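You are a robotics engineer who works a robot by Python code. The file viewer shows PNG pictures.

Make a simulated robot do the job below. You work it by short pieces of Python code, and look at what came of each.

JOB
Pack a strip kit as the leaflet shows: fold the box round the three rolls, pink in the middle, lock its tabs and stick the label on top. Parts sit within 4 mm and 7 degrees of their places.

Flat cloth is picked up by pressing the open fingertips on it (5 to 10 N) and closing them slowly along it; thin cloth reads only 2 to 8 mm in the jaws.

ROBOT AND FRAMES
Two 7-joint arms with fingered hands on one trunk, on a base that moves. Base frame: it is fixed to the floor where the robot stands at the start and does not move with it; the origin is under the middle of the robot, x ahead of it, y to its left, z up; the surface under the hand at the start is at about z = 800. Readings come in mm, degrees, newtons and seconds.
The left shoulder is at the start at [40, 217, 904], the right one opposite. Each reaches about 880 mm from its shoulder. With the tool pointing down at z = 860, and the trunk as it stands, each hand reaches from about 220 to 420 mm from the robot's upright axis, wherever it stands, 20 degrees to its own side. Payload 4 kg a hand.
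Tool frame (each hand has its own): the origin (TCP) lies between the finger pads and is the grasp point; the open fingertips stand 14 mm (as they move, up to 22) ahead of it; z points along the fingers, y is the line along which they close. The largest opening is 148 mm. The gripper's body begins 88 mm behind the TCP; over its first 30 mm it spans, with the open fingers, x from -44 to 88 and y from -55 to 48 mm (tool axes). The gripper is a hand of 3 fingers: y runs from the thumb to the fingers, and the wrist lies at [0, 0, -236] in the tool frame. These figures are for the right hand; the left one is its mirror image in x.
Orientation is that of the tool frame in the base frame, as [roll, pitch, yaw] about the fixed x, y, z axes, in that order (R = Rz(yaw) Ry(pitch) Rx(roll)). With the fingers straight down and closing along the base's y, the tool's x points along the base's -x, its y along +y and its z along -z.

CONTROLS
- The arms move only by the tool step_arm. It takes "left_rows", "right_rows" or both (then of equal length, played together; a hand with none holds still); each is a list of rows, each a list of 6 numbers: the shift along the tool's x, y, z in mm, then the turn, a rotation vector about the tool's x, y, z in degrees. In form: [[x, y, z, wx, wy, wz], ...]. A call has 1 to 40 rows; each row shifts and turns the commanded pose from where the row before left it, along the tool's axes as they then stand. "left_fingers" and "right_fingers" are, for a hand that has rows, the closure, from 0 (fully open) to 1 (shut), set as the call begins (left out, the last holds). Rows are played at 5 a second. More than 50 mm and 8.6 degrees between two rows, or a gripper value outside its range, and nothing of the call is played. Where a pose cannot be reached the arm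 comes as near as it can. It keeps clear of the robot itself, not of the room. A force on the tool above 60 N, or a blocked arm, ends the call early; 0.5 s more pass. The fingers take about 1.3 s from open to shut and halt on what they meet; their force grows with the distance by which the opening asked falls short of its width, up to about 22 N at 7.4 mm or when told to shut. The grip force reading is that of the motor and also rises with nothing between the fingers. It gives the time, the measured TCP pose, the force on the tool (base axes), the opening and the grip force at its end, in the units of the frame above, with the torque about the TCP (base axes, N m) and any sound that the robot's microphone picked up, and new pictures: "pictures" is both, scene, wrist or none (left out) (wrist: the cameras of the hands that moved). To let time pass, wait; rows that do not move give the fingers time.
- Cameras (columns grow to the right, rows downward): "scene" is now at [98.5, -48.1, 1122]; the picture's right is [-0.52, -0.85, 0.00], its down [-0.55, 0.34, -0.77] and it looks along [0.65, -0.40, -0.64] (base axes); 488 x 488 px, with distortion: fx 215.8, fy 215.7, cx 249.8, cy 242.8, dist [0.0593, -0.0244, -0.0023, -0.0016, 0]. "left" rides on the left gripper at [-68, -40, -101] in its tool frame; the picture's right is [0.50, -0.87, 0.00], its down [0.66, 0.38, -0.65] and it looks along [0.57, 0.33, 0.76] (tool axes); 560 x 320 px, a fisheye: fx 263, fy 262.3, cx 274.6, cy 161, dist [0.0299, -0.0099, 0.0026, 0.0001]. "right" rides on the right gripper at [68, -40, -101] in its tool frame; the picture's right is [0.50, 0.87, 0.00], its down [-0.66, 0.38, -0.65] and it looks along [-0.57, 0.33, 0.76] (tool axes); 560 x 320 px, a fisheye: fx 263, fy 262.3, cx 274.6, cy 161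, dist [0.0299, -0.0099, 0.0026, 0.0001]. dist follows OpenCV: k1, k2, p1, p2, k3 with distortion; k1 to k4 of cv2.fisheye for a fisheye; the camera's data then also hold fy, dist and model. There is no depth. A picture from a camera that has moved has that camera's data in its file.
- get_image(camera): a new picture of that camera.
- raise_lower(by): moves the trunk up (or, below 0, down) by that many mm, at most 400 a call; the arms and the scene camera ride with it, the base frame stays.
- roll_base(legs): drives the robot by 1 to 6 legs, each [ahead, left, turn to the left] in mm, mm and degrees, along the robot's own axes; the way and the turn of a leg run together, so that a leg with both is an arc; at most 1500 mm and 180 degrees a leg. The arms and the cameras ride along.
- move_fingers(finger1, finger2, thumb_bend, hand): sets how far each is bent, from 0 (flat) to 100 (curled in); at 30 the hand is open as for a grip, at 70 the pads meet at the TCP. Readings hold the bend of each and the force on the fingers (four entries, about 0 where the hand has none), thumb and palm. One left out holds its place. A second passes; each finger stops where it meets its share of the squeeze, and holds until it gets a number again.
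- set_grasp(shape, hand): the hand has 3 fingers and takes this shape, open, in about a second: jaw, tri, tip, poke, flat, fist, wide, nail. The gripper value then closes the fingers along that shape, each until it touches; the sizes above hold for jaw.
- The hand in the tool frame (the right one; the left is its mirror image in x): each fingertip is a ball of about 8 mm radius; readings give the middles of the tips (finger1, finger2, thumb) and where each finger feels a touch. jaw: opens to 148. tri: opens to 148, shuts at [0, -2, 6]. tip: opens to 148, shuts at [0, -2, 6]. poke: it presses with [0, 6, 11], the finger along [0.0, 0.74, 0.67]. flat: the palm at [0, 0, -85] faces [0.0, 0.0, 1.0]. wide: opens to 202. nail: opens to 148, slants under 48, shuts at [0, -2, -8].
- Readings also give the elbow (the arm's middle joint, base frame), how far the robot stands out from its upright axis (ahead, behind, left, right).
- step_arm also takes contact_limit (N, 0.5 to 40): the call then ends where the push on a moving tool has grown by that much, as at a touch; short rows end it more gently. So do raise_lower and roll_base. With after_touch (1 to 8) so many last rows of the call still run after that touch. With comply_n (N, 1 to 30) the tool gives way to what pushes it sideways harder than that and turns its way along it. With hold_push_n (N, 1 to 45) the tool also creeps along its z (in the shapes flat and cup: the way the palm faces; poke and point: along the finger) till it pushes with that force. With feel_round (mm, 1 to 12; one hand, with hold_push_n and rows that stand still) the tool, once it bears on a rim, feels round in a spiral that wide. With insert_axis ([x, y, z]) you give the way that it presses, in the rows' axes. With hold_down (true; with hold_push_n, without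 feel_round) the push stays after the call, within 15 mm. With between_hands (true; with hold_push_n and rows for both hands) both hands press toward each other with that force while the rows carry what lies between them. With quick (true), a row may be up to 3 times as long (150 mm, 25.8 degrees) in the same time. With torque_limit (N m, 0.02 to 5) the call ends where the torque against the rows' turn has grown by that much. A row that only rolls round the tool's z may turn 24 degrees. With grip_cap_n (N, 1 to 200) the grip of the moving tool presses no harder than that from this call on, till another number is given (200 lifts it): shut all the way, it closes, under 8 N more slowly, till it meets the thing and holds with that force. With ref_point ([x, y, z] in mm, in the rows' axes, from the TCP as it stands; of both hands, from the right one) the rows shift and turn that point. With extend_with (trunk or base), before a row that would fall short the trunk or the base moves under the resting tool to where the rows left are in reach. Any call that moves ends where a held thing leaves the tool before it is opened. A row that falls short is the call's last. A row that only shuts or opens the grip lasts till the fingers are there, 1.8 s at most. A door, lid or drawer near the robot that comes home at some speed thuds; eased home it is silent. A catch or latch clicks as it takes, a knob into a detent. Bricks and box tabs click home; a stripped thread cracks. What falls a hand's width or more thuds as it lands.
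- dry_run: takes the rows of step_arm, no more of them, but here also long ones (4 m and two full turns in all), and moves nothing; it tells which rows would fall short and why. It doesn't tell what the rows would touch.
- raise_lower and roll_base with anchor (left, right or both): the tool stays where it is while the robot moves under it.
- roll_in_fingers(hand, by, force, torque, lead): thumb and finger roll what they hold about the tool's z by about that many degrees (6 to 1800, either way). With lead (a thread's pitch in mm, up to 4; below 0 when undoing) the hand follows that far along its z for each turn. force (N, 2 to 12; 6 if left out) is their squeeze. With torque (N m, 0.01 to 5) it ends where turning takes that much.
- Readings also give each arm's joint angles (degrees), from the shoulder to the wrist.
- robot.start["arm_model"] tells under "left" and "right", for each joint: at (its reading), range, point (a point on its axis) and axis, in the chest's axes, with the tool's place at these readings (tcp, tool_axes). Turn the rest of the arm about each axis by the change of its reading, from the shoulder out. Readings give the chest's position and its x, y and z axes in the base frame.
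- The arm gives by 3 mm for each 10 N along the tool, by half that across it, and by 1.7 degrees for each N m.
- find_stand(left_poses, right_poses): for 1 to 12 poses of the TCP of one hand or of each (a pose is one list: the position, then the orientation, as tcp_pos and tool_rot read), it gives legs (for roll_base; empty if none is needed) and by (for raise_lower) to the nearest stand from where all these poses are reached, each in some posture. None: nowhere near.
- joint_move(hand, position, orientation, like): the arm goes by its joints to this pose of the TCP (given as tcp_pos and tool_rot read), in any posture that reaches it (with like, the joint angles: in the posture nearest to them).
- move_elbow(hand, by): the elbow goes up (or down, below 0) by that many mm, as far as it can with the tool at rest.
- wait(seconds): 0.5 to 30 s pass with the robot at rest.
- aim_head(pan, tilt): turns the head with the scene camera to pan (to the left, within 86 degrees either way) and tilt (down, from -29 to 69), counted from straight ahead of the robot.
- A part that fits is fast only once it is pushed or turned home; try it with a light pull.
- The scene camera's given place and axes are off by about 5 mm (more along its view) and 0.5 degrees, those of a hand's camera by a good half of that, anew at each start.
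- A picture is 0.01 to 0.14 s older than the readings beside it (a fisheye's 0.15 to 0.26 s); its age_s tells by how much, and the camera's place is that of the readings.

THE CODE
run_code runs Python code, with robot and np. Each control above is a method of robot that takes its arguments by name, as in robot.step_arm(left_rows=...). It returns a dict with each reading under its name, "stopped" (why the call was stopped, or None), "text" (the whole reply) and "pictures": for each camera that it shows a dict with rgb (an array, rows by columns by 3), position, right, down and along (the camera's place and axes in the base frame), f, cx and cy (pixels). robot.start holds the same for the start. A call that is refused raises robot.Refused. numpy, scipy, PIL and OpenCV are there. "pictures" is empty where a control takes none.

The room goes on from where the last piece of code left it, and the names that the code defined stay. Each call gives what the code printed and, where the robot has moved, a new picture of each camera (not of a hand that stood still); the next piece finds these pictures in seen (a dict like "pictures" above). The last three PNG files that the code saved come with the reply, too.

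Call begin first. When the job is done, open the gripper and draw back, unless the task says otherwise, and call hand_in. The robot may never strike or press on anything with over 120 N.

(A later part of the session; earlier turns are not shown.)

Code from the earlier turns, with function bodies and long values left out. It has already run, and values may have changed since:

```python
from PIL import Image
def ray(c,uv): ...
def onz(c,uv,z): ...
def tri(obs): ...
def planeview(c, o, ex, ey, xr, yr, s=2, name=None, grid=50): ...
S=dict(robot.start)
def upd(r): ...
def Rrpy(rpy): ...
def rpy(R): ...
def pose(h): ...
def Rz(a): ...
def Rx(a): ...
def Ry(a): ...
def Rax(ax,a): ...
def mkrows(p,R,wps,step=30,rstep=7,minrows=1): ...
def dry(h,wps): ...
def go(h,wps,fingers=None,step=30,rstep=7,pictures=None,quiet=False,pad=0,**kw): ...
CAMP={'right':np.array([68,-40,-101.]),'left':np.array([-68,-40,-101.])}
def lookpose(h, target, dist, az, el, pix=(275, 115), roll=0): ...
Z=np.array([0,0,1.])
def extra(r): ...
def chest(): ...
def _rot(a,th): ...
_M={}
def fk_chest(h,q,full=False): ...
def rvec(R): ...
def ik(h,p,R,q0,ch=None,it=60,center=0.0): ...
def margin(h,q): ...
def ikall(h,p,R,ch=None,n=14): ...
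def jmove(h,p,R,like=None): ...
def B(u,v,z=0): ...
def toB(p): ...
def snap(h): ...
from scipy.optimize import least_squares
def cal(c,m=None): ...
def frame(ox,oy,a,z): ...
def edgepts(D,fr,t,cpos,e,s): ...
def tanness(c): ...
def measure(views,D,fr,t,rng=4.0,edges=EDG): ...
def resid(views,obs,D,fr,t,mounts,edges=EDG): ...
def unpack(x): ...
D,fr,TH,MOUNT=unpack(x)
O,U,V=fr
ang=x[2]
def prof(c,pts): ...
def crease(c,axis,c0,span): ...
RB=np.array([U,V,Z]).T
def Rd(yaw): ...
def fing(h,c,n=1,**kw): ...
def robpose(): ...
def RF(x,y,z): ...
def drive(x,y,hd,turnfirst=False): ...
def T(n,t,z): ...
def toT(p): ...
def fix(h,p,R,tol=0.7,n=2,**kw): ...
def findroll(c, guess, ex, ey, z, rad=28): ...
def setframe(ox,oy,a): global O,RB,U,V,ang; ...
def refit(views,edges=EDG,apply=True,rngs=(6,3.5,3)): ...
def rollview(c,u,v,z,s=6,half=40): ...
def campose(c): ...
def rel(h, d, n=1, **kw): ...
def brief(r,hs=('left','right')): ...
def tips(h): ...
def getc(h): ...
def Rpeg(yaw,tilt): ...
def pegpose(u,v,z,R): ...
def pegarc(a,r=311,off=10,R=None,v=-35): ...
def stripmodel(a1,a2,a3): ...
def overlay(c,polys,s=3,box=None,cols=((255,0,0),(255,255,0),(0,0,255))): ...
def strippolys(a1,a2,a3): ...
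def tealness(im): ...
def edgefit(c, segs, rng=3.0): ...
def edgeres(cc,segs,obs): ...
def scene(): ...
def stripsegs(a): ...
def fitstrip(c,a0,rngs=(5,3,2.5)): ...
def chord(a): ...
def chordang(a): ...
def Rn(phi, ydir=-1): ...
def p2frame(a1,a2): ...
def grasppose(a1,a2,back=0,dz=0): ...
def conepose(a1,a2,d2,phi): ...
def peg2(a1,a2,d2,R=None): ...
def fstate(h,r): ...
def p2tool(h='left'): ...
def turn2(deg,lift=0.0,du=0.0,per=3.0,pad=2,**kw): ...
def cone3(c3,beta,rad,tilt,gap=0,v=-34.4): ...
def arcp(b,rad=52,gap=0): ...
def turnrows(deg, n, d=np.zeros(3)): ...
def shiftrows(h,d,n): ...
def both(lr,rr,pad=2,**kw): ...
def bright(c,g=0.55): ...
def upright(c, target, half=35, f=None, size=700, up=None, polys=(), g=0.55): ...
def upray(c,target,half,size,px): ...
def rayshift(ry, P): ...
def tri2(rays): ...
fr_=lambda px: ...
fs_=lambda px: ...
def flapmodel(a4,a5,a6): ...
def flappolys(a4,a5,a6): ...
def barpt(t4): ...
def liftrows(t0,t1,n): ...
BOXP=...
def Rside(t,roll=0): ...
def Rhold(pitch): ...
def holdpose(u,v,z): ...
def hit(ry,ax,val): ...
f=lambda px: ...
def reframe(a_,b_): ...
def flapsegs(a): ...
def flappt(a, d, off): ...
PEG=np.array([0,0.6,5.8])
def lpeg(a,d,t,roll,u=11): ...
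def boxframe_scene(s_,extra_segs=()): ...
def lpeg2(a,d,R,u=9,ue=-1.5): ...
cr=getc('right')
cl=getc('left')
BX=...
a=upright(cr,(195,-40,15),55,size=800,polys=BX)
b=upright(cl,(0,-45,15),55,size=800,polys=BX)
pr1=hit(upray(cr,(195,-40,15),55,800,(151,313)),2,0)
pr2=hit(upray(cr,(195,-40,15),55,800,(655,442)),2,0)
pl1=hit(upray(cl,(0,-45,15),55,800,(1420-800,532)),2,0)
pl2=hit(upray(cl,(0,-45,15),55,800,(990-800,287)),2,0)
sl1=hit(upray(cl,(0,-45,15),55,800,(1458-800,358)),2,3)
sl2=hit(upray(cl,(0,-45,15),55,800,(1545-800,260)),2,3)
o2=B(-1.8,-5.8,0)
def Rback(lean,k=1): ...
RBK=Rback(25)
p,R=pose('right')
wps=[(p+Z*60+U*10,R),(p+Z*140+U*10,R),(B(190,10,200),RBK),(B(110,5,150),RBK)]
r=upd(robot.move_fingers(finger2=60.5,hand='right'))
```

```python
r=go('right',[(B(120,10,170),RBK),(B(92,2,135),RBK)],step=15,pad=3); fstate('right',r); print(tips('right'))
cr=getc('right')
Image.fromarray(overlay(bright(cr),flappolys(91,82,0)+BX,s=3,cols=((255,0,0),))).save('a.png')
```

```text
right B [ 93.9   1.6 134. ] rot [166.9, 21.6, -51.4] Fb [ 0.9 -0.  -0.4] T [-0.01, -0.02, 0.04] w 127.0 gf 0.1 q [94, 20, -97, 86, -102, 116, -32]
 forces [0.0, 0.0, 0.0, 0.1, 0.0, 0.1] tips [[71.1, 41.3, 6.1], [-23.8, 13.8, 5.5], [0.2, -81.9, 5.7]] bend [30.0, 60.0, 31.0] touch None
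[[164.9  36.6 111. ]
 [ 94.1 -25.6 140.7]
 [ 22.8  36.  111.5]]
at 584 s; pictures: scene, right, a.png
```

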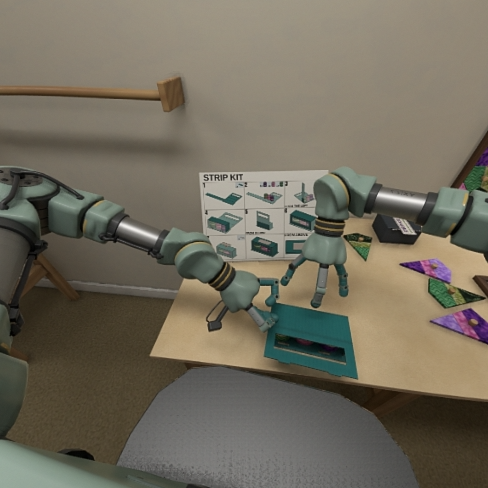

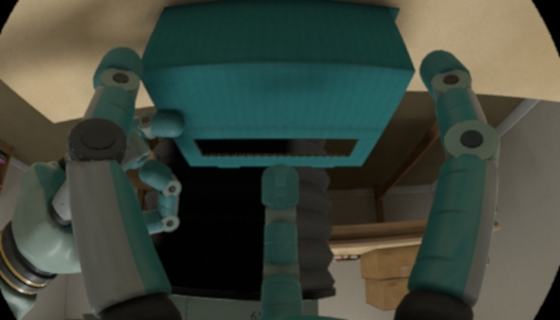

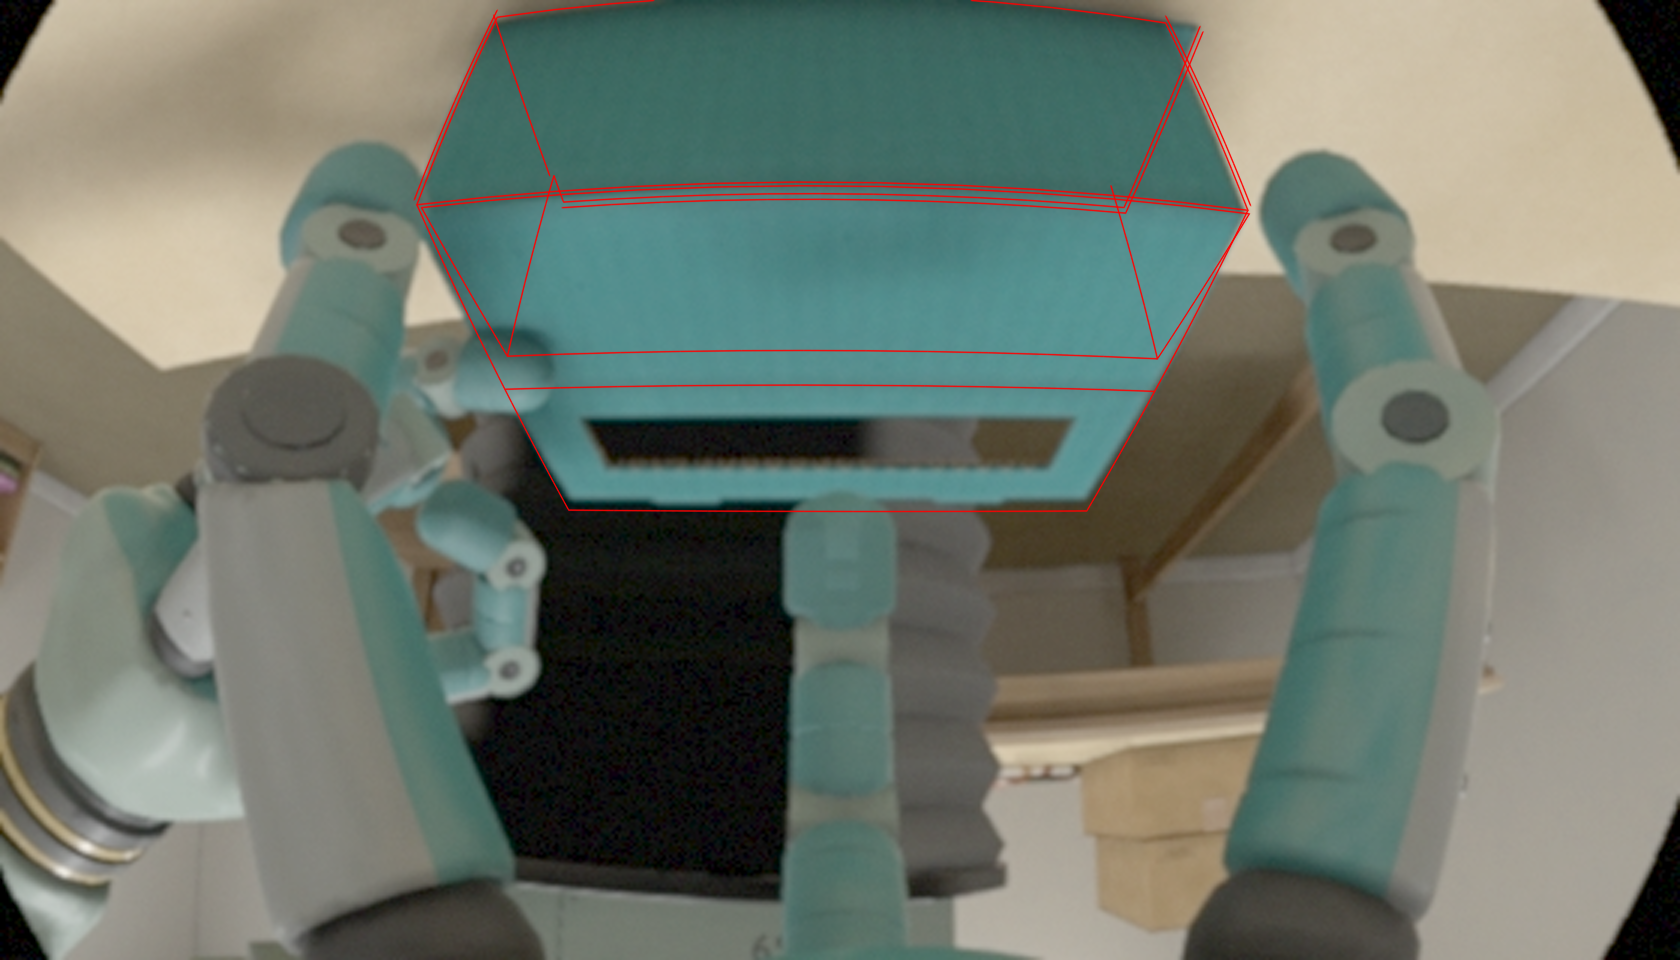

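```python
r=go('right',[(B(88,-12,110),RBK),(B(88,-20.5,88),RBK)],step=8,pad=2); fstate('right',r); print(tips('right'))
p,R=pose('right')
r=rel('right',B(88,-21.5,79)-p,5,pad=2); brief(r); fstate('right',r); fstate('left',r); print(tips('right'))
cr=getc('right'); cl=getc('left')
Image.fromarray(overlay(bright(cr),flappolys(91,88,0)+BX,s=3,cols=((255,0,0),))).save('a.png')
Image.fromarray(upright(cl,(0,-50,60),100,size=900,polys=flappolys(91,88,0)+BOXP)).save('b.png')
```

```text
right B [ 87.5 -18.8  87.5] rot [167.0, 21.4, -52.0] Fb [-0.1  0.2  0.7] T [0.04, 0.01, 0.0] w 127.0 gf 0.0 q [88, 21, -96, 91, -104, 111, -25]
 forces [0.1, 0.1, 0.1, 0.0, 0.0, 0.0] tips [[71.1, 41.3, 6.1], [-23.8, 13.8, 5.5], [0.2, -81.9, 5.7]] bend [30.0, 60.0, 31.0] touch None
[[158.9  15.4  64.7]
 [ 87.4 -46.1  94.1]
 [ 16.8  16.4  65.1]]
left B [  7.8 -52.9  92.5] rot [132.7, 0.0, -20.7] Fb [0.5 0.4 0.1] T [-0.07, -0.01, -0.03] w 0.0 gf 0.0 q [97, 40, -121, 124, -88, 22, 151]
right B [ 88.9 -21.9  79.9] rot [167.0, 21.4, -52.0] Fb [ 0.6 -0.3  0.4] T [0.02, 0.04, 0.02] w 127.0 gf 0.7 q [87, 21, -96, 92, -105, 110, -25]
 forces [0.1, 1.1, 0.0, 0.1, 0.0, 0.1] tips [[71.1, 41.3, 6.1], [-23.8, 13.8, 5.5], [0.2, -81.9, 5.7]] bend [30.0, 60.0, 31.0] touch [None, [-21.5, 13.4, 14.7], None]
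 forces [0.0, 0.0, 0.0, 0.0, 0.0, 0.0] tips [[-17.5, 8.4, -31.6], [16.8, 8.4, -34.1], [-0.6, 0.2, 5.5]] bend [78.0, 78.0, 91.0] touch None
[[160.3  12.3  57.1]
 [ 88.8 -49.2  86.5]
 [ 18.2  13.3  57.5]]
at 588 s; pictures: scene, right, a.png, b.png
```

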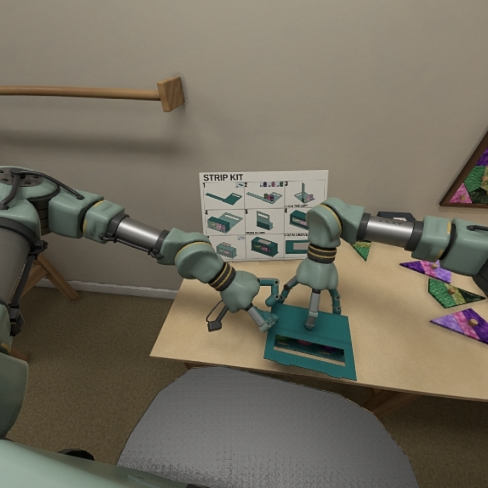

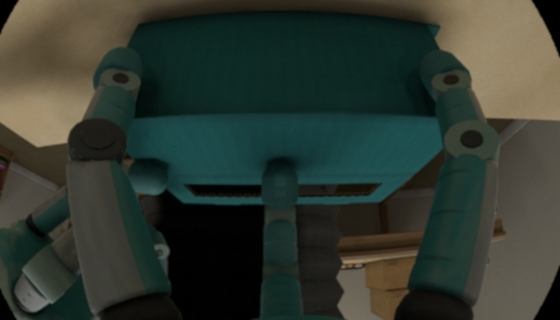

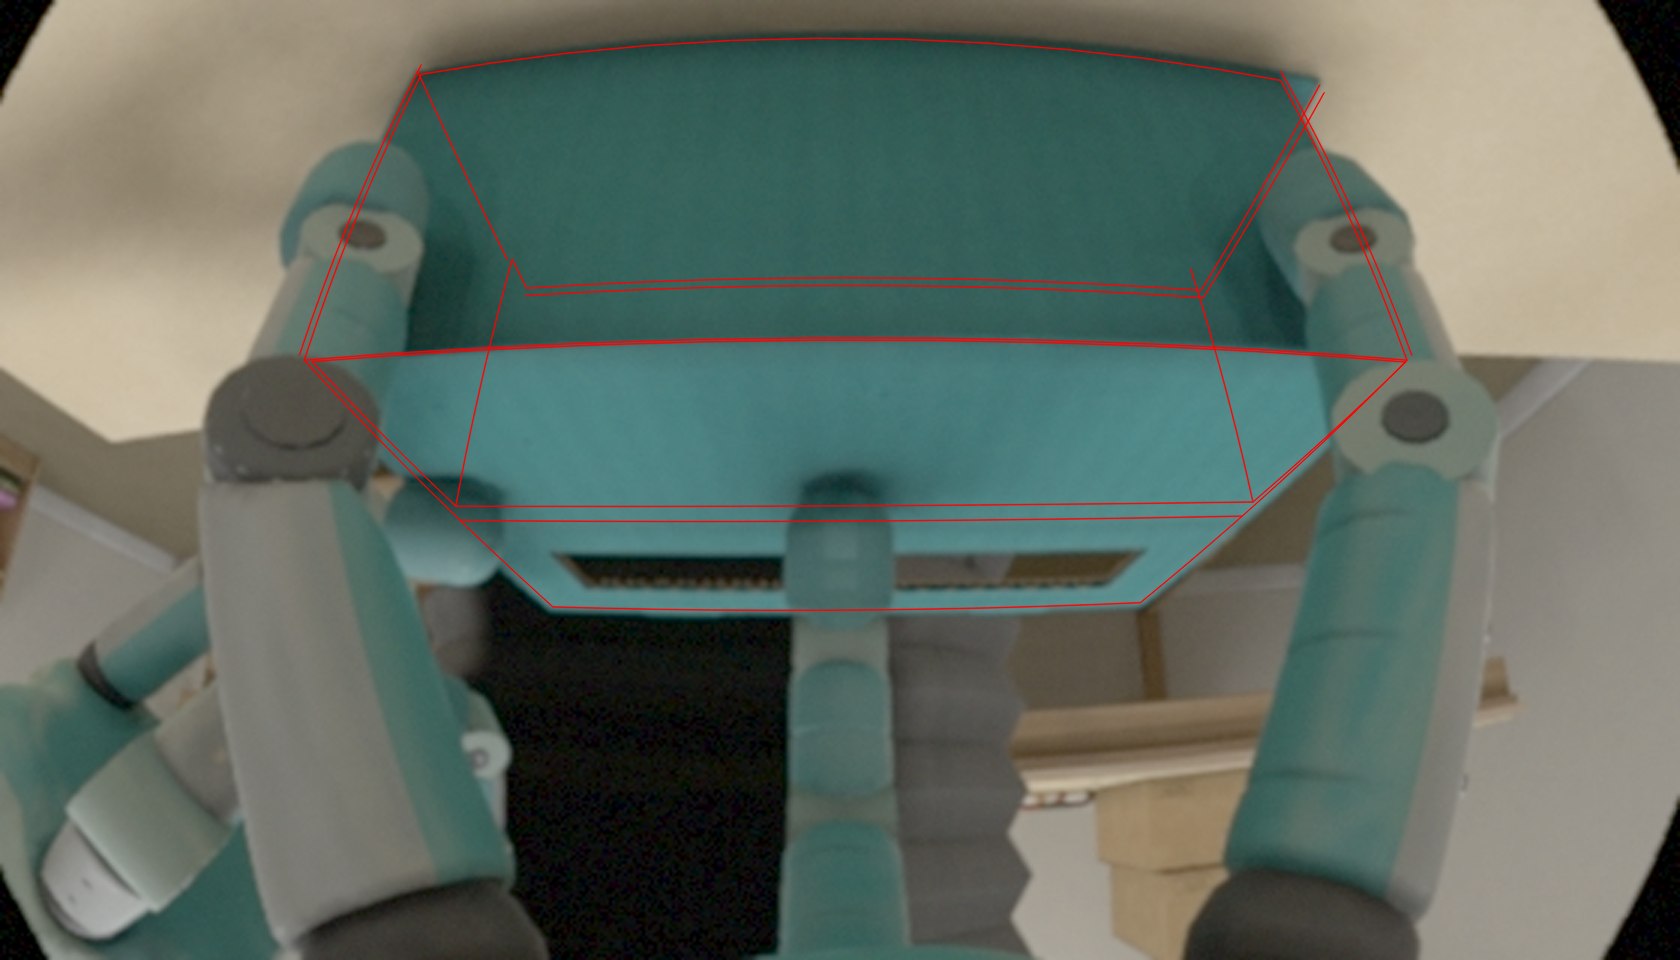

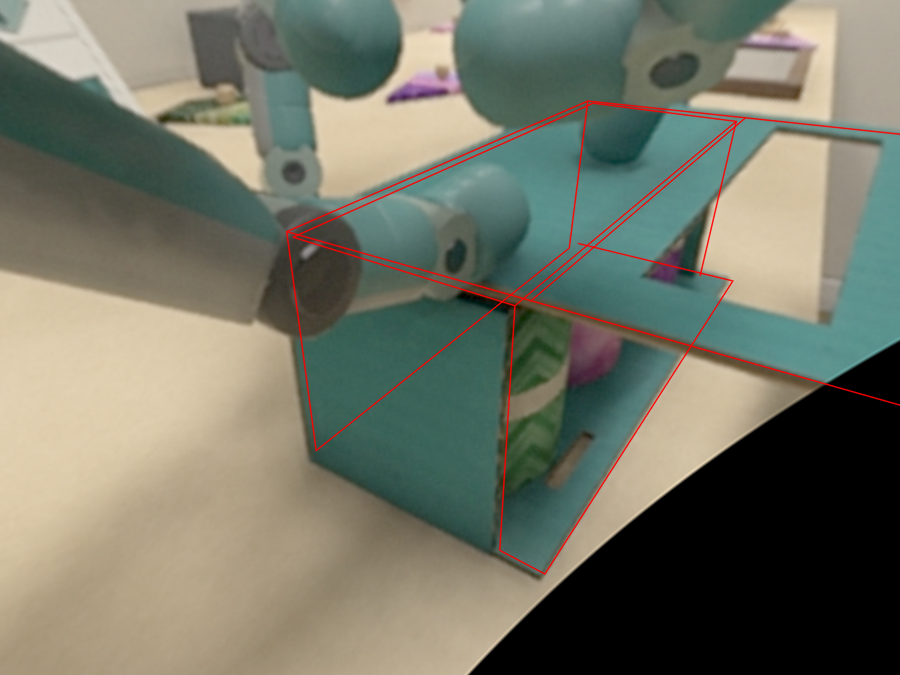

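```python
print(PEG)
cc=cal(cl); p,R=cl['pose']
def jointpos(px,az,off=9):
    o=cc['position']; d=ray(cc,np.array(px,float)); 
    if isinstance(d,tuple): d=d[1]
    o=R.T@(o-p); d=R.T@np.asarray(d).reshape(3)
    e=np.array([np.cos(np.radians(az)),np.sin(np.radians(az)),0]); n=np.array([-e[1],e[0],0]); n*=np.sign(n@o)
    t=(off-n@o)/(n@d); q=o+t*d; return round(q@e,1),round(q[2],1)
print('finger PIP',jointpos((96,134),150,10),'DIP',jointpos((190,128),150,8),'MCP-ish',jointpos((130,300),150,10))
print('thumb PIP',jointpos((342,158),270,10),'DIP',jointpos((298,129),270,8),'base',jointpos((405,295),270,10))
Image.fromarray(bright(cl)['rgb']).resize((1120,640),Image.BICUBIC).save('a.png')
```

```text
[0.  0.6 5.8]
finger PIP (np.float64(64.0), np.float64(-50.1)) DIP (np.float64(38.2), np.float64(-27.0)) MCP-ish (np.float64(37.7), np.float64(-90.6))
thumb PIP (np.float64(32.3), np.float64(-43.2)) DIP (np.float64(18.0), np.float64(-13.7)) base (np.float64(38.0), np.float64(-89.2))
at 588 s; pictures: a.png
```

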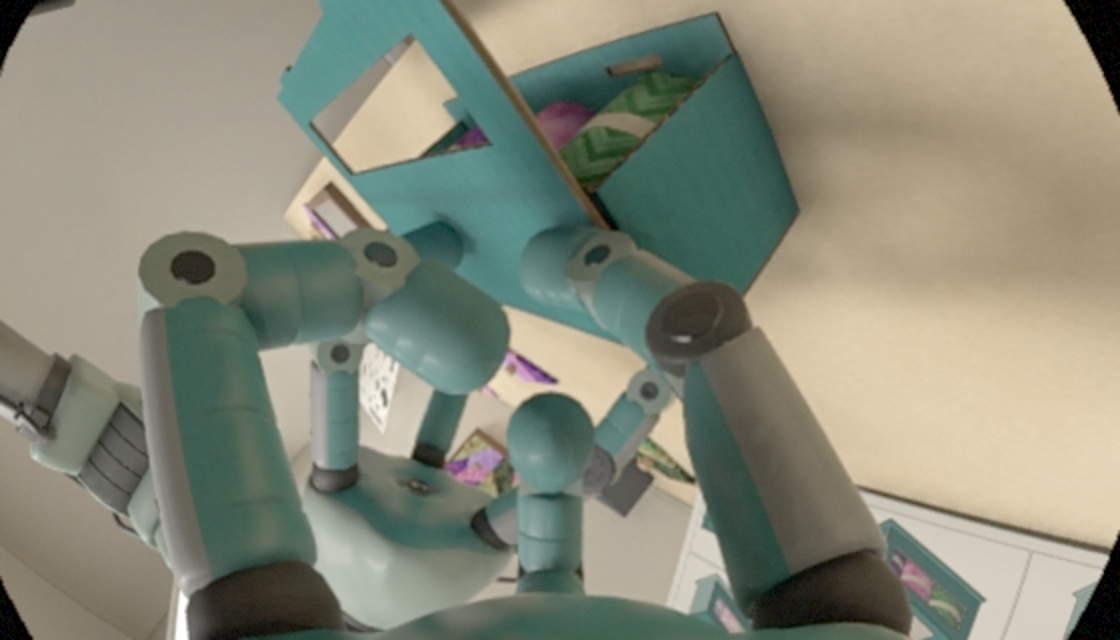

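```python
def chain(az,pts,rad,n=6):
    e=np.array([np.cos(np.radians(az)),np.sin(np.radians(az)),0]); P=np.array([e*r_+[0,0,z_] for r_,z_ in pts]); out=[]
    for i in range(len(P)-1):
        for f in np.linspace(0,1,n): out.append(np.r_[P[i]*(1-f)+P[i+1]*f,rad[i]*(1-f)+rad[i+1]*f])
    return np.array(out)
FING=[(33,-98),(64,-50),(38,-27),(19,-33)]; THB=[(38,-95),(32,-43),(18,-14),(0,5.7)]
LP={'f1':chain(150,FING,[13,12,10,9]),'f2':chain(30,FING,[13,12,10,9]),'thp':chain(270,THB[:3],[13,12,10]),'thd':chain(270,THB[2:],[10,8.5]),'palm':np.array([[0,0,-125,50],[0,0,-180,42],[0,0,-236,50]]),'cam':np.array([[-68,-40,-101,22.]])}
def boxdist(P,lo,hi): return np.linalg.norm(np.maximum(np.maximum(lo-P,P-hi),0),axis=1)
def wpt(th,r_,off,hz=74.5):
    t=np.radians(th); return np.array([-68.9-r_*np.cos(t)-off*np.sin(t),hz-r_*np.sin(t)+off*np.cos(t)])
def clr(p,R,th):
    out={}
    for k,A in LP.items():
        P=toB(p+A[:,:3]@R.T); rad=A[:,3]; t=np.radians(th)
        d=P[:,1:]-[-68.9,74.5]; Q=np.c_[P[:,0],d@[-np.cos(t),-np.sin(t)],d@[-np.sin(t),np.cos(t)]]
        a=(boxdist(P,np.array([-2,-68,0]),np.array([186,2,77]))-rad).min(); b=(boxdist(Q,np.array([-1,0,-1.5]),np.array([184,70,1.5]))-rad).min(); c=(P[:,2]-rad).min()
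        out[k]=(round(a),round(b),round(c))
    return out
for yaw,tilt in ((25,52),(25,45),(35,45),(45,45),(35,38)):
    R=Rpeg(yaw,tilt); print(yaw,tilt)
    for th in (0,45,70,90):
        q=wpt(th,46,10); p,_=pegpose(8,q[0],q[1],R); print('  ',th,clr(p,R,th))
```

```text
25 52
   0 {'f1': (73, 31, 106), 'f2': (41, 36, 106), 'thp': (50, 7, 72), 'thd': (39, -2, 72), 'palm': (101, 74, 115), 'cam': (149, 90, 96)}
   45 {'f1': (57, 40, 71), 'f2': (15, 14, 71), 'thp': (44, 11, 37), 'thd': (32, 0, 37), 'palm': (80, 78, 79), 'cam': (138, 106, 61)}
   70 {'f1': (43, 35, 57), 'f2': (7, 8, 57), 'thp': (30, 14, 22), 'thd': (18, 0, 22), 'palm': (65, 65, 65), 'cam': (125, 114, 46)}
   90 {'f1': (28, 26, 50), 'f2': (7, 10, 50), 'thp': (17, 15, 16), 'thd': (3, 0, 16), 'palm': (55, 55, 59), 'cam': (111, 109, 40)}
25 45
   0 {'f1': (73, 33, 109), 'f2': (40, 37, 109), 'thp': (51, 8, 75), 'thd': (39, 0, 75), 'palm': (101, 77, 127), 'cam': (149, 92, 109)}
   45 {'f1': (56, 40, 74), 'f2': (12, 11, 74), 'thp': (44, 13, 40), 'thd': (32, 0, 40), 'palm': (76, 76, 91), 'cam': (136, 109, 74)}
   70 {'f1': (41, 34, 59), 'f2': (3, 4, 59), 'thp': (30, 15, 26), 'thd': (18, 0, 26), 'palm': (61, 61, 77), 'cam': (121, 114, 60)}
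   90 {'f1': (26, 24, 53), 'f2': (3, 7, 53), 'thp': (17, 15, 19), 'thd': (3, 0, 19), 'palm': (50, 50, 71), 'cam': (107, 105, 53)}
35 45
   0 {'f1': (74, 33, 109), 'f2': (44, 37, 109), 'thp': (54, 6, 75), 'thd': (39, 0, 75), 'palm': (106, 74, 127), 'cam': (153, 91, 109)}
   45 {'f1': (57, 41, 74), 'f2': (17, 16, 74), 'thp': (47, 14, 40), 'thd': (32, 0, 40), 'palm': (81, 80, 91), 'cam': (139, 109, 74)}
   70 {'f1': (43, 35, 59), 'f2': (8, 8, 59), 'thp': (33, 17, 26), 'thd': (18, 0, 26), 'palm': (65, 65, 77), 'cam': (124, 116, 60)}
   90 {'f1': (28, 25, 53), 'f2': (7, 9, 53), 'thp': (19, 17, 19), 'thd': (3, 0, 19), 'palm': (52, 52, 71), 'cam': (110, 107, 53)}
45 45
   0 {'f1': (75, 33, 109), 'f2': (47, 37, 109), 'thp': (57, 4, 75), 'thd': (39, 0, 75), 'palm': (110, 73, 127), 'cam': (156, 92, 109)}
   45 {'f1': (58, 42, 74), 'f2': (23, 21, 74), 'thp': (50, 15, 40), 'thd': (32, 0, 40), 'palm': (86, 83, 91), 'cam': (142, 110, 74)}
   70 {'f1': (44, 36, 59), 'f2': (13, 12, 59), 'thp': (36, 19, 26), 'thd': (18, 0, 26), 'palm': (68, 68, 77), 'cam': (127, 118, 60)}
   90 {'f1': (28, 26, 53), 'f2': (9, 10, 53), 'thp': (21, 20, 19), 'thd': (3, 0, 19), 'palm': (54, 54, 71), 'cam': (112, 109, 53)}
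35 38
   0 {'f1': (73, 36, 112), 'f2': (42, 38, 112), 'thp': (55, 8, 79), 'thd': (39, 0, 76), 'palm': (105, 77, 137), 'cam': (153, 93, 122)}
   45 {'f1': (55, 41, 76), 'f2': (13, 13, 76), 'thp': (47, 16, 43), 'thd': (32, 0, 40), 'palm': (78, 78, 102), 'cam': (137, 112, 86)}
   70 {'f1': (40, 34, 62), 'f2': (4, 5, 62), 'thp': (33, 18, 29), 'thd': (18, 0, 26), 'palm': (60, 60, 87), 'cam': (120, 116, 72)}
   90 {'f1': (25, 23, 56), 'f2': (4, 5, 56), 'thp': (19, 17, 23), 'thd': (3, 0, 20), 'palm': (47, 48, 81), 'cam': (105, 103, 66)}
at 588 s; pictures: none, as the robot has not moved
```

```python
r=rel('right',-V*2.0,1,pad=1)
r=rel('right',-Z*6,4,pad=2); brief(r,('right',)); fstate('right',r); print(tips('right'))
RP=Rpeg(30,48)
def wpeg(th,r_=46,off=10,u=7,hz=74.5,R=None):
    q=wpt(th,r_,off,hz); return pegpose(u,q[0],q[1],RP if R is None else R)
p,R=pose('left')
pre=[(p+Z*12,R),wpeg(0,46,24)]
print(dry('left',pre+[wpeg(t) for t in (0,15,30,45,60,75,90)]))
q=S['left_joint angles']
for w in pre+[wpeg(t) for t in (0,15,30,45,60,75,90)]:
    q,ep,er,el=ik('left',w[0],w[1],q); print(np.round(q),round(ep,1),round(er,1),toB(el))
```

```text
right B [ 90.1 -23.   76.2] rot [166.8, 21.7, -52.0] Fb [2.2 1.3 7.1] T [0.04, 0.18, 0.11] w 127.0 gf 3.8 q [87, 21, -97, 92, -105, 110, -25]
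 forces [0.0, 6.9, 0.1, 0.0, 0.0, 0.0] tips [[71.1, 41.3, 6.1], [-24.5, 12.7, 5.2], [0.2, -81.9, 5.7]] bend [30.0, 60.0, 31.0] touch [None, [-21.8, 14.7, 13.8], None]
[[161.5  11.2  53.2]
 [ 88.7 -50.1  83.2]
 [ 19.3  12.   53.6]]
left hand would fall short: row 4, 5 (row 4: joint 4, 7 at its end (1 is at the shoulder); short by 8.0 mm and 4.0 degrees; another posture of the arm reaches the last pose; with extend_with the robot looks for a place from which the rows are in reach)
left fingertips at the last pose, as now bent (base frame): [[261.0, -132.0, 861.0], [294.0, -125.0, 862.0], [282.0, -151.0, 829.0]]
[  98.   41. -120.  124.  -85.   24.  149.] 0.0 0.0 [-410.8 -112.   380.4]
[  36.   38.  -50.  144. -152.   88.  172.] 25.8 7.2 [-397.2 -212.9  120.1]
[  33.   39.  -51.  144. -155.   86.  172.] 23.3 6.2 [-399.5 -226.3  111.8]
[  30.   39.  -52.  144. -158.   84.  172.] 21.0 5.4 [-400.8 -238.3  104.8]
[  28.   39.  -53.  144. -161.   83.  172.] 16.9 4.1 [-400.2 -248.7   97.9]
[  26.   39.  -53.  144. -164.   83.  172.] 10.0 2.9 [-400.1 -256.2   93.4]
[  26.   40.  -53.  144. -164.   82.  172.] 4.3 2.5 [-404.  -260.2   94.5]
[  26.   39.  -54.  141. -164.   80.  172.] 2.7 1.9 [-402.1 -257.9   94.2]
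[  27.   39.  -54.  140. -164.   79.  172.] 1.6 1.1 [-399.8 -253.6   94.6]
at 591 s; pictures: scene, right
```

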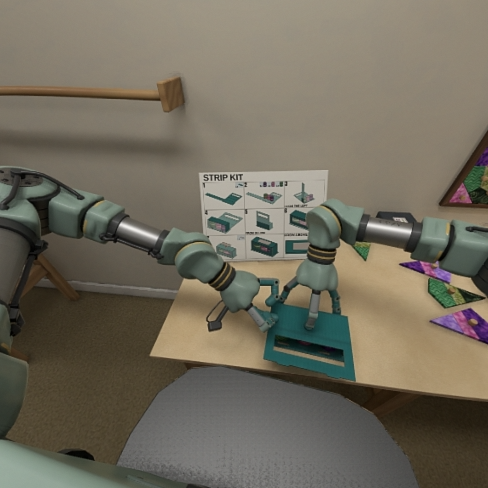

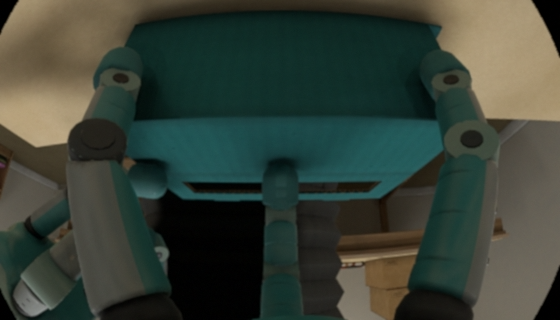

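```python
print(_M['left'][5].tolist())
for yaw,tilt in ((30,48),(20,52),(15,58),(25,58)):
    R=Rpeg(yaw,tilt); print('==',yaw,tilt,clr(wpeg(72,R=R)[0],R,72),clr(wpeg(90,R=R)[0],R,90))
    for th in (0,45,90):
        w=wpeg(th,R=R)
        for m,q,el in ikall('left',w[0],w[1],n=20)[:3]: print('  ',th,round(m,1),np.round(q),toB(el))
```

```text
[[-66.0, 170.0], [-23.0, 147.0], [-147.0, 147.0], [2.0, 144.0], [-164.0, 164.0], [-164.0, 164.0], [-172.0, 172.0]]
== 30 48 {'f1': (41, 34, 57), 'f2': (8, 9, 57), 'thp': (31, 16, 23), 'thd': (16, 0, 23), 'palm': (64, 64, 71), 'cam': (123, 115, 53)} {'f1': (28, 25, 52), 'f2': (8, 10, 52), 'thp': (18, 17, 18), 'thd': (3, 0, 18), 'palm': (54, 54, 66), 'cam': (111, 109, 48)}
   90 3.7 [ 20.  34. -46. 140.  64. -87.  34.] [-374.4 -276.5   64.7]
   90 3.7 [ 31.  40. -60. 140.  57. -77.  42.] [-406.3 -240.5  108.2]
   90 3.7 [ 41.  44. -73. 140.  50. -70.  49.] [-421.4 -211.6  145.5]
== 20 52 {'f1': (40, 33, 56), 'f2': (6, 7, 56), 'thp': (28, 14, 21), 'thd': (16, 0, 21), 'palm': (63, 63, 64), 'cam': (122, 113, 46)} {'f1': (27, 25, 50), 'f2': (6, 10, 50), 'thp': (16, 15, 16), 'thd': (3, 0, 16), 'palm': (54, 55, 59), 'cam': (110, 109, 40)}
   45 1.5 [  10.   28.  -29.  142. -157.   96.  139.] [-344.8 -320.2   33.4]
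   45 1.5 [  96.   33. -144.  142.  148.   45.  -94.] [-379.5  -89.3  364.5]
   45 1.5 [ 18.  37. -42. 142.  73. -81.  21.] [-394.9 -288.9   73.9]
   90 9.0 [  12.   28.  -30.  135. -153.   90.  137.] [-347.1 -311.3   36.9]
   90 9.0 [ 19.  36. -41. 135.  74. -77.  13.] [-388. -286.   70.]
   90 9.0 [ 43.  48. -75. 135.  57. -52.  28.] [-441.7 -217.   165.4]
== 15 58 {'f1': (41, 33, 53), 'f2': (7, 8, 53), 'thp': (26, 12, 19), 'thd': (16, 0, 19), 'palm': (65, 65, 53), 'cam': (123, 112, 34)} {'f1': (28, 26, 48), 'f2': (7, 12, 48), 'thp': (14, 13, 13), 'thd': (3, 0, 13), 'palm': (58, 59, 47), 'cam': (111, 110, 29)}
   0 0.8 [  11.   29.  -23.  143. -145.   93.  136.] [-352.1 -316.2   38. ]
   0 0.8 [ 18.  39. -36. 143.  82. -76.  13.] [-405.5 -290.8   81.3]
   0 0.8 [ 32.  49. -57. 143.  70. -58.  18.] [-448.1 -253.7  143.4]
   45 6.0 [   7.   29.  -25.  138. -144.   86.  132.] [-355.1 -337.9   34.6]
   45 6.0 [  92.   40. -141.  138.  141.   33.  -90.] [-412.6 -112.5  339.6]
   45 6.0 [ 39.  52. -72. 138.  60. -44.  16.] [-458.4 -242.4  165.7]
   90 13.6 [  10.   31.  -28.  130. -139.   79.  130.] [-361.1 -322.    41.5]
   90 13.6 [ 13.  35. -33. 130.  84. -73.  -4.] [-381.6 -310.9   56.9]
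   90 13.6 [ 47.  51. -82. 130.  59. -35.  13.] [-455.4 -218.1  184.5]
== 25 58 {'f1': (43, 35, 53), 'f2': (11, 12, 53), 'thp': (29, 14, 19), 'thd': (16, 0, 19), 'palm': (69, 69, 53), 'cam': (126, 114, 34)} {'f1': (30, 28, 48), 'f2': (11, 14, 48), 'thp': (17, 16, 13), 'thd': (3, 0, 13), 'palm': (60, 61, 47), 'cam': (114, 112, 29)}
   45 0.6 [  -0.   22.  -20.  143. -158.   92.  134.] [-312.8 -376.1   10.8]
   45 0.6 [  84.   41. -135.  143.  146.   50. -104.] [-416.8 -120.2  302.5]
   45 0.6 [  8.  35. -35. 143.  66. -76.  15.] [-381.8 -339.7   49.8]
   90 8.0 [   2.   23.  -22.  136. -154.   86.  133.] [-316.9 -362.5   13.6]
   90 8.0 [  7.  32. -32. 136.  69. -74.   7.] [-366.6 -337.8   41. ]
   90 8.0 [ 22.  44. -54. 136.  56. -56.  20.] [-426.  -284.4  102. ]
at 591 s; pictures: none, as the robot has not moved
```

```python
def Rarc(th): 
    f=np.clip((th-35)/40,0,1); return Rpeg(8+10*f,55)
def wp6(th,**k): return wpeg(th,R=Rarc(th),**k)
q=np.array([47,51,-82,130,59,-35,13.])
for th in (90,80,70,60,45,30,15,0):
    w=wp6(th); q,ep,er,el=ik('left',w[0],w[1],q); c_=clr(w[0],w[1],th); print(th,np.round(q),round(ep,1),toB(el),c_['f2'],c_['thd'],c_['thp'],c_['cam'])
FREE=(B(-55,-90,150),Rpeg(0,58))
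q2,ep,er,el=ik('left',*FREE,q); print(np.round(q2),ep)
q1,ep,er,el=ik('left',*FREE,S['left_joint angles']); print(np.round(q1),ep)
c,C=chest()
for f in np.linspace(0,1,7):
    t,Rt=fk_chest('left',q1*(1-f)+q2*f)[:2]; print(toB(C@t+c))
```

```text
90 [ 46.  50. -79. 133.  55. -43.  23.] 0.0 [-449.8 -217.5  176.6] (7, 11, 49) (3, 0, 15) (15, 14, 15) (111, 110, 35)
80 [ 45.  50. -78. 135.  54. -44.  24.] 0.0 [-451.2 -220.9  175. ] (7, 9, 51) (10, 0, 17) (22, 14, 17) (118, 113, 37)
70 [ 45.  51. -79. 136.  55. -44.  23.] 0.1 [-453.4 -220.8  178.4] (6, 7, 55) (18, 0, 21) (28, 13, 21) (123, 113, 41)
60 [ 48.  51. -81. 136.  58. -43.  20.] 0.0 [-456.1 -216.7  187. ] (6, 6, 60) (24, 0, 26) (33, 12, 26) (128, 110, 46)
45 [ 52.  52. -83. 136.  64. -41.  15.] 0.0 [-459.3 -209.2  201.4] (8, 8, 70) (32, 0, 35) (39, 11, 35) (133, 105, 55)
30 [ 55.  52. -85. 137.  69. -41.  11.] 0.0 [-461.4 -203.1  213.2] (16, 16, 81) (37, -1, 46) (43, 10, 46) (136, 101, 66)
15 [ 56.  53. -84. 139.  69. -42.  13.] 0.0 [-462.6 -200.9  218.8] (26, 26, 93) (39, -1, 58) (45, 9, 58) (139, 97, 78)
0 [ 58.  53. -83. 140.  71. -43.  15.] 0.0 [-463.3 -197.1  226. ] (36, 34, 105) (39, -2, 71) (44, 9, 71) (140, 93, 91)
[ 74.  63. -87. 132. 120. -41. -30.] 0.03583037623177452
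[  93.   61. -112.  132.  -66.   28.  122.] 0.034759365457739874
[-55. -90. 150.]
[-29.2 -69.9 204.4]
[-28.5 -29.1 232.3]
[-42.4   5.5 223.5]
[-56.6  10.1 189. ]
[-60.9 -24.8 155. ]
[-55. -90. 150.]
at 591 s; pictures: none, as the robot has not moved
```

```python
def fkw(h,q):
    c,C=chest(); t,Rt=fk_chest(h,np.array(q,float))[:2]; return C@t+c,C@Rt
for qa in ([80,62,-95,125,-70,6,125],[80,65,-90,120,-70,6,125],[75,62,-90,120,-70,6,125]):
    p,R=fkw('left',qa); print(qa,toB(p),RB.T@R[:,2],RB.T@R[:,1],toB(p+R@CAMP['left']))
```

```text
[80, 62, -95, 125, -70, 6, 125] [-58.1  31.7 216.9] [ 0.9  0.4 -0.2] [ 0.3 -0.2  0.9] [-139.6  -60.2  180.4]
[80, 65, -90, 120, -70, 6, 125] [-107.    83.5  248.4] [ 0.8  0.5 -0.2] [ 0.4 -0.2  0.9] [-174.3  -15.9  203.5]
[75, 62, -90, 120, -70, 6, 125] [-80.9  67.8 208.1] [ 0.9  0.5 -0.2] [ 0.3 -0.2  0.9] [-152.8  -31.6  171. ]
at 591 s; pictures: none, as the robot has not moved
```

```python
Rw=Rpeg(0,58); pw=B(-90,-60,190)
def f(x):
    q=np.r_[x[:5],6,x[5]]; p,R=fkw('left',q); return np.r_[(p-pw)/30,np.degrees(rvec(R@Rw.T))/15,(x-np.array([93,61,-112,128,-66,122]))/60]
s=least_squares(f,np.array([93,61,-112,128,-66,122.]),bounds=([-60,-20,-140,5,-160,-165],[165,140,140,138,160,165])); qa=np.r_[s.x[:5],6,s.x[5]]
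pa,Ra=fkw('left',qa); print(np.round(qa),toB(pa),RB.T@Ra[:,2],RB.T@Ra[:,1])
p,R=pose('left')
wps=[(p+Z*14,R),(p+Z*35-U*45,R),(pa,Ra)]
print(dry('left',wps))
```

```text
[ 119.   61. -140.  137.  -57.    6.  126.] [-80.8 -62.1 185.1] [ 0.8  0.2 -0.5] [ 0.5 -0.   0.9]
every row is in reach
left fingertips at the last pose, as now bent (base frame): [[309.0, -48.0, 1007.0], [343.0, -52.0, 1012.0], [325.0, -79.0, 983.0]]
at 591 s; pictures: scene
```

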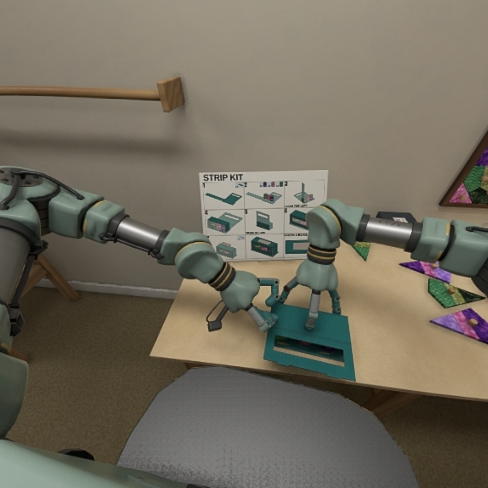

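```python
r=go('left',wps,step=20,pad=1); brief(r,('right',)); fstate('right',r)
q1=np.array(S['left_joint angles']); p,R=pose('left')
q2=q1.copy(); q2[4]+=180; q2[5]*=-1; q2[6]-=180
q2,ep,er,el=ik('left',p,R,q2); print(np.round(q1),np.round(q2),ep)
for f_ in np.linspace(0,1,5): print(toB(fkw('left',q1*(1-f_)+q2*f_)[0]))
```

```text
left B [-81.5 -62.5 185.6] rot [120.1, -7.5, -8.0] Fb [-0.1  0.6  0.5] T [0.01, 0.0, 0.0] w 0.0 gf 0.0 q [102, 68, -117, 138, -88, 19, 149]
right B [ 89.  -25.1  78.7] rot [166.7, 21.9, -52.2] Fb [-0.3 -0.3 12.8] T [0.15, 0.4, 0.03] w 127.0 gf 6.6 q [87, 21, -96, 91, -105, 110, -25]
 forces [0.0, 13.9, 0.0, 0.0, 0.0, 0.0] tips [[71.1, 41.3, 6.1], [-22.0, 13.3, 7.0], [0.2, -81.9, 5.7]] bend [30.0, 60.0, 31.0] touch [None, [-21.3, 13.4, 16.2], None]
[ 102.   68. -117.  138.  -88.   19.  149.] [ 103.   67. -118.  137.  103.  -19.  -23.] 0.015826695488203774
[-81.3 -65.  189. ]
[-60.  -68.8 232.5]
[-64.6 -38.2 246.9]
[-79.4 -25.5 218. ]
[-81.5 -62.4 185.6]
at 594 s; pictures: scene, left
```

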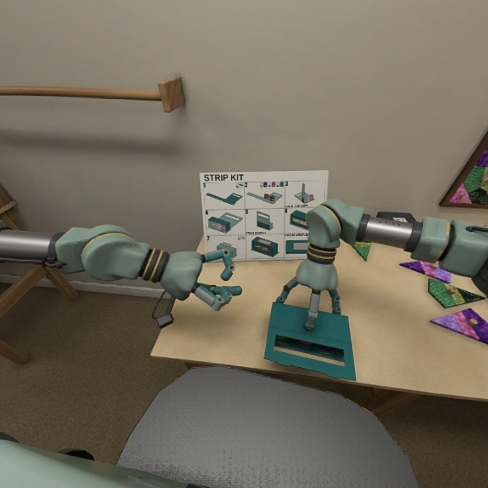

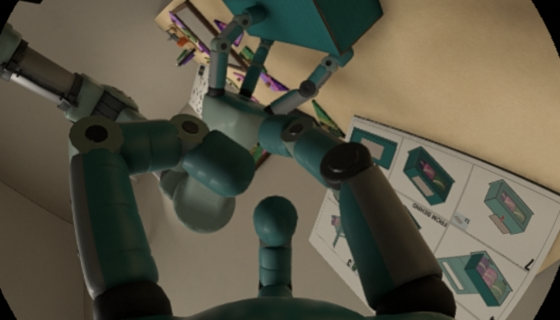

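```python
r=jmove('left',p,R,like=q2)
pre=[(B(-40,-100,140),Rarc(0)),wp6(0,off=26)]
print(dry('left',pre+[wp6(t) for t in (0,15,30,45,60,75,90)]))
```

```text
left B [-81.5 -62.3 185.6] rot [119.7, -7.6, -7.9] Fb [-0.2  0.2  0.4] T [0.0, 0.0, -0.02] w 0.0 gf 0.0 q [102, 68, -115, 138, 104, -20, -23]
every row is in reach
left fingertips at the last pose, as now bent (base frame): [[266.0, -124.0, 858.0], [300.0, -124.0, 858.0], [283.0, -150.0, 828.0]]
at 599 s; pictures: scene
```

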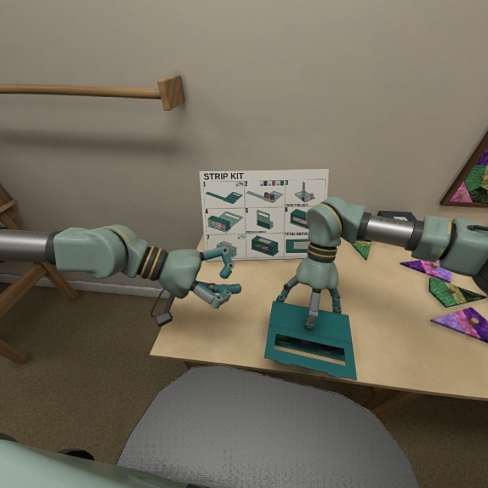

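```python
r=go('left',pre,step=20,pad=2); brief(r,('right',)); fstate('right',r); print(tips('left')[2],tips('right'),S['chest position'])
cl=getc('left'); cr=getc('right')
Image.fromarray(overlay(bright(cr),flappolys(91,89,0)+BX,s=2,cols=((255,0,0),))).save('a.png')
Image.fromarray(upright(cl,(0,-75,60),90,size=900,polys=flappolys(91,89,0)+BOXP)).save('b.png')
```

```text
left B [   1.4 -115.8  103.3] rot [125.5, 0.3, -11.5] Fb [-1.  -0.1  0.1] T [-0.01, -0.02, 0.02] w 0.0 gf 0.0 q [80, 52, -106, 142, 58, -32, 29]
right B [ 89.  -25.   78.6] rot [166.7, 22.0, -52.1] Fb [-1.3  1.2 15. ] T [0.12, 0.44, -0.04] w 127.0 gf 7.5 q [87, 21, -96, 92, -105, 111, -25]
 forces [0.1, 14.6, 0.0, 0.0, 0.0, 0.0] tips [[71.1, 41.3, 6.1], [-22.0, 13.3, 7.0], [0.2, -81.9, 5.7]] bend [30.0, 60.0, 31.0] touch [None, [-21.3, 12.7, 16.0], None]
[   6.1 -115.7  100.3] [[160.4   9.   55.3]
 [ 89.4 -51.2  83.4]
 [ 18.2  10.   55.9]] [-60.7, -56.0, 1149.9]
at 602 s; pictures: scene, left, a.png, b.png
```

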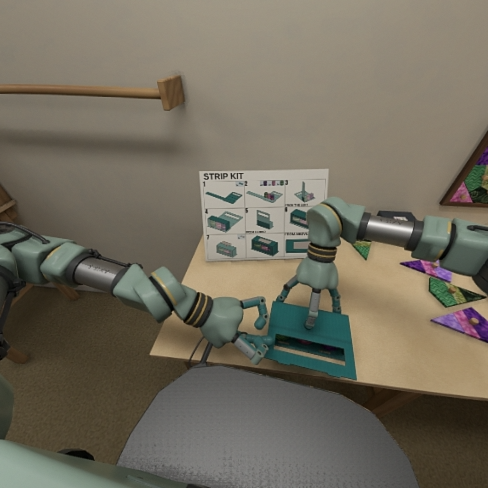

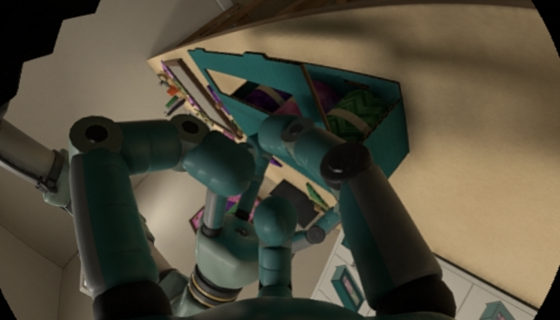

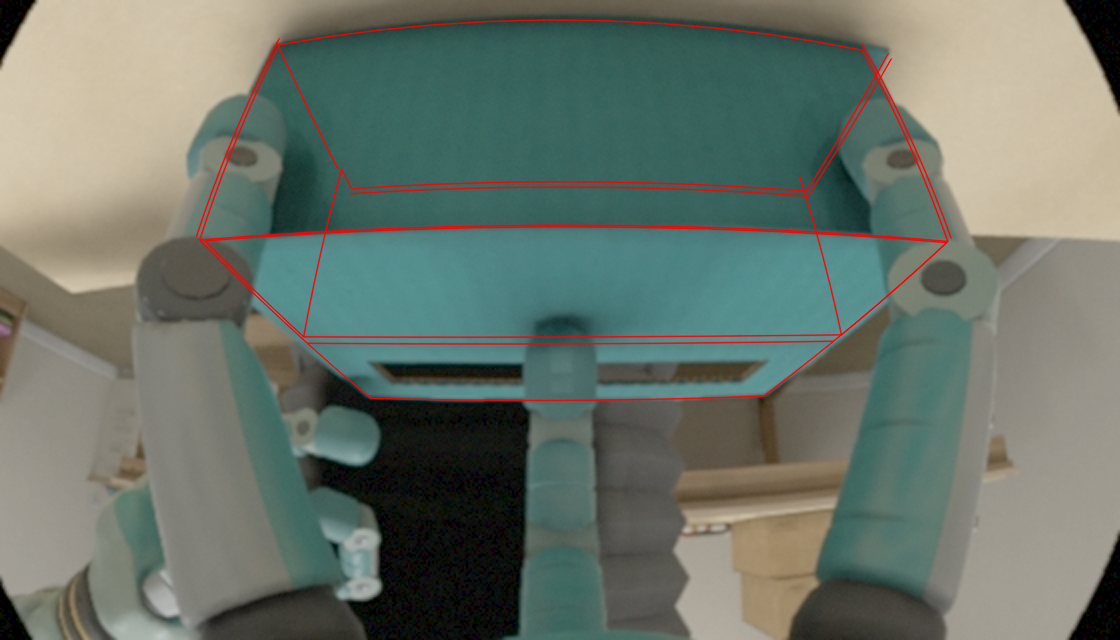

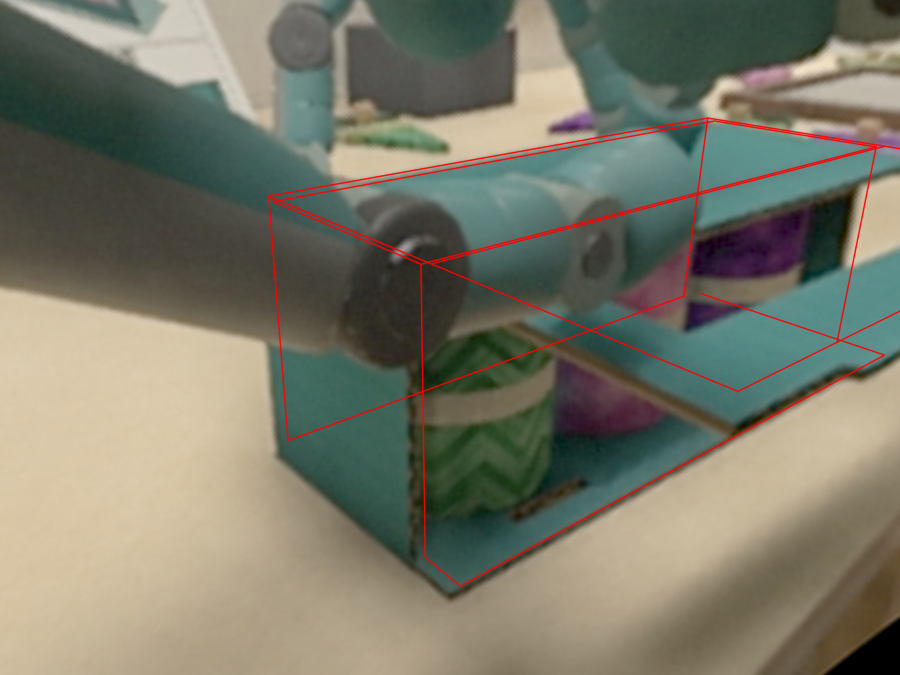

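```python
r=go('left',[wp6(t,u=5,hz=73.5) for t in (0,8,16,24)],step=4,pad=1); fstate('left',r)
r=go('left',[wp6(t,u=5,hz=73.5) for t in (32,40,48)],step=4,pad=2); fstate('left',r); brief(r,('right',)); fstate('right',r); print(tips('left')[2])
cl=getc('left')
Image.fromarray(upright(cl,(0,-75,45),70,size=1000,polys=flappolys(91,89,48)+BOXP)).save('b.png')
```

```text
left B [  -0.  -116.4   68.1] rot [124.9, -0.2, -11.1] Fb [ 0.  -1.   3.8] T [-0.05, -0.01, 0.03] w 0.0 gf 0.0 q [73, 52, -106, 139, 52, -30, 26]
 forces [0.0, 0.1, 0.1, 0.0, 2.6, 0.1] tips [[-17.5, 8.4, -31.6], [16.8, 8.4, -34.1], [-0.6, 0.2, 5.5]] bend [78.0, 78.0, 90.0] touch [None, None, [4.3, -6.7, 11.0]]
left B [  -0.  -107.1   47.2] rot [125.0, 0.1, -7.9] Fb [-1.2 -2.1  2. ] T [0.02, 0.01, 0.03] w 0.0 gf 0.0 q [67, 52, -102, 137, 47, -32, 30]
 forces [0.1, 0.0, 0.0, 0.0, 2.3, 0.1] tips [[-17.5, 8.4, -31.6], [16.8, 8.4, -34.1], [0.0, -1.0, 6.1]] bend [78.0, 78.0, 89.0] touch [None, None, [5.0, -7.3, 11.2]]
right B [ 88.9 -24.8  78.9] rot [166.7, 22.0, -52.1] Fb [-0.6  0.8 14.6] T [0.13, 0.35, -0.02] w 127.0 gf 7.2 q [87, 21, -96, 91, -105, 111, -25]
 forces [0.1, 13.9, 0.1, 0.0, 0.1, 0.1] tips [[71.1, 41.3, 6.1], [-21.9, 13.3, 7.3], [0.2, -81.9, 5.7]] bend [30.0, 60.0, 31.0] touch [None, [-21.4, 13.5, 16.0], None]
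[   4.3 -106.2   42.9]
at 607 s; pictures: scene, left, b.png
```

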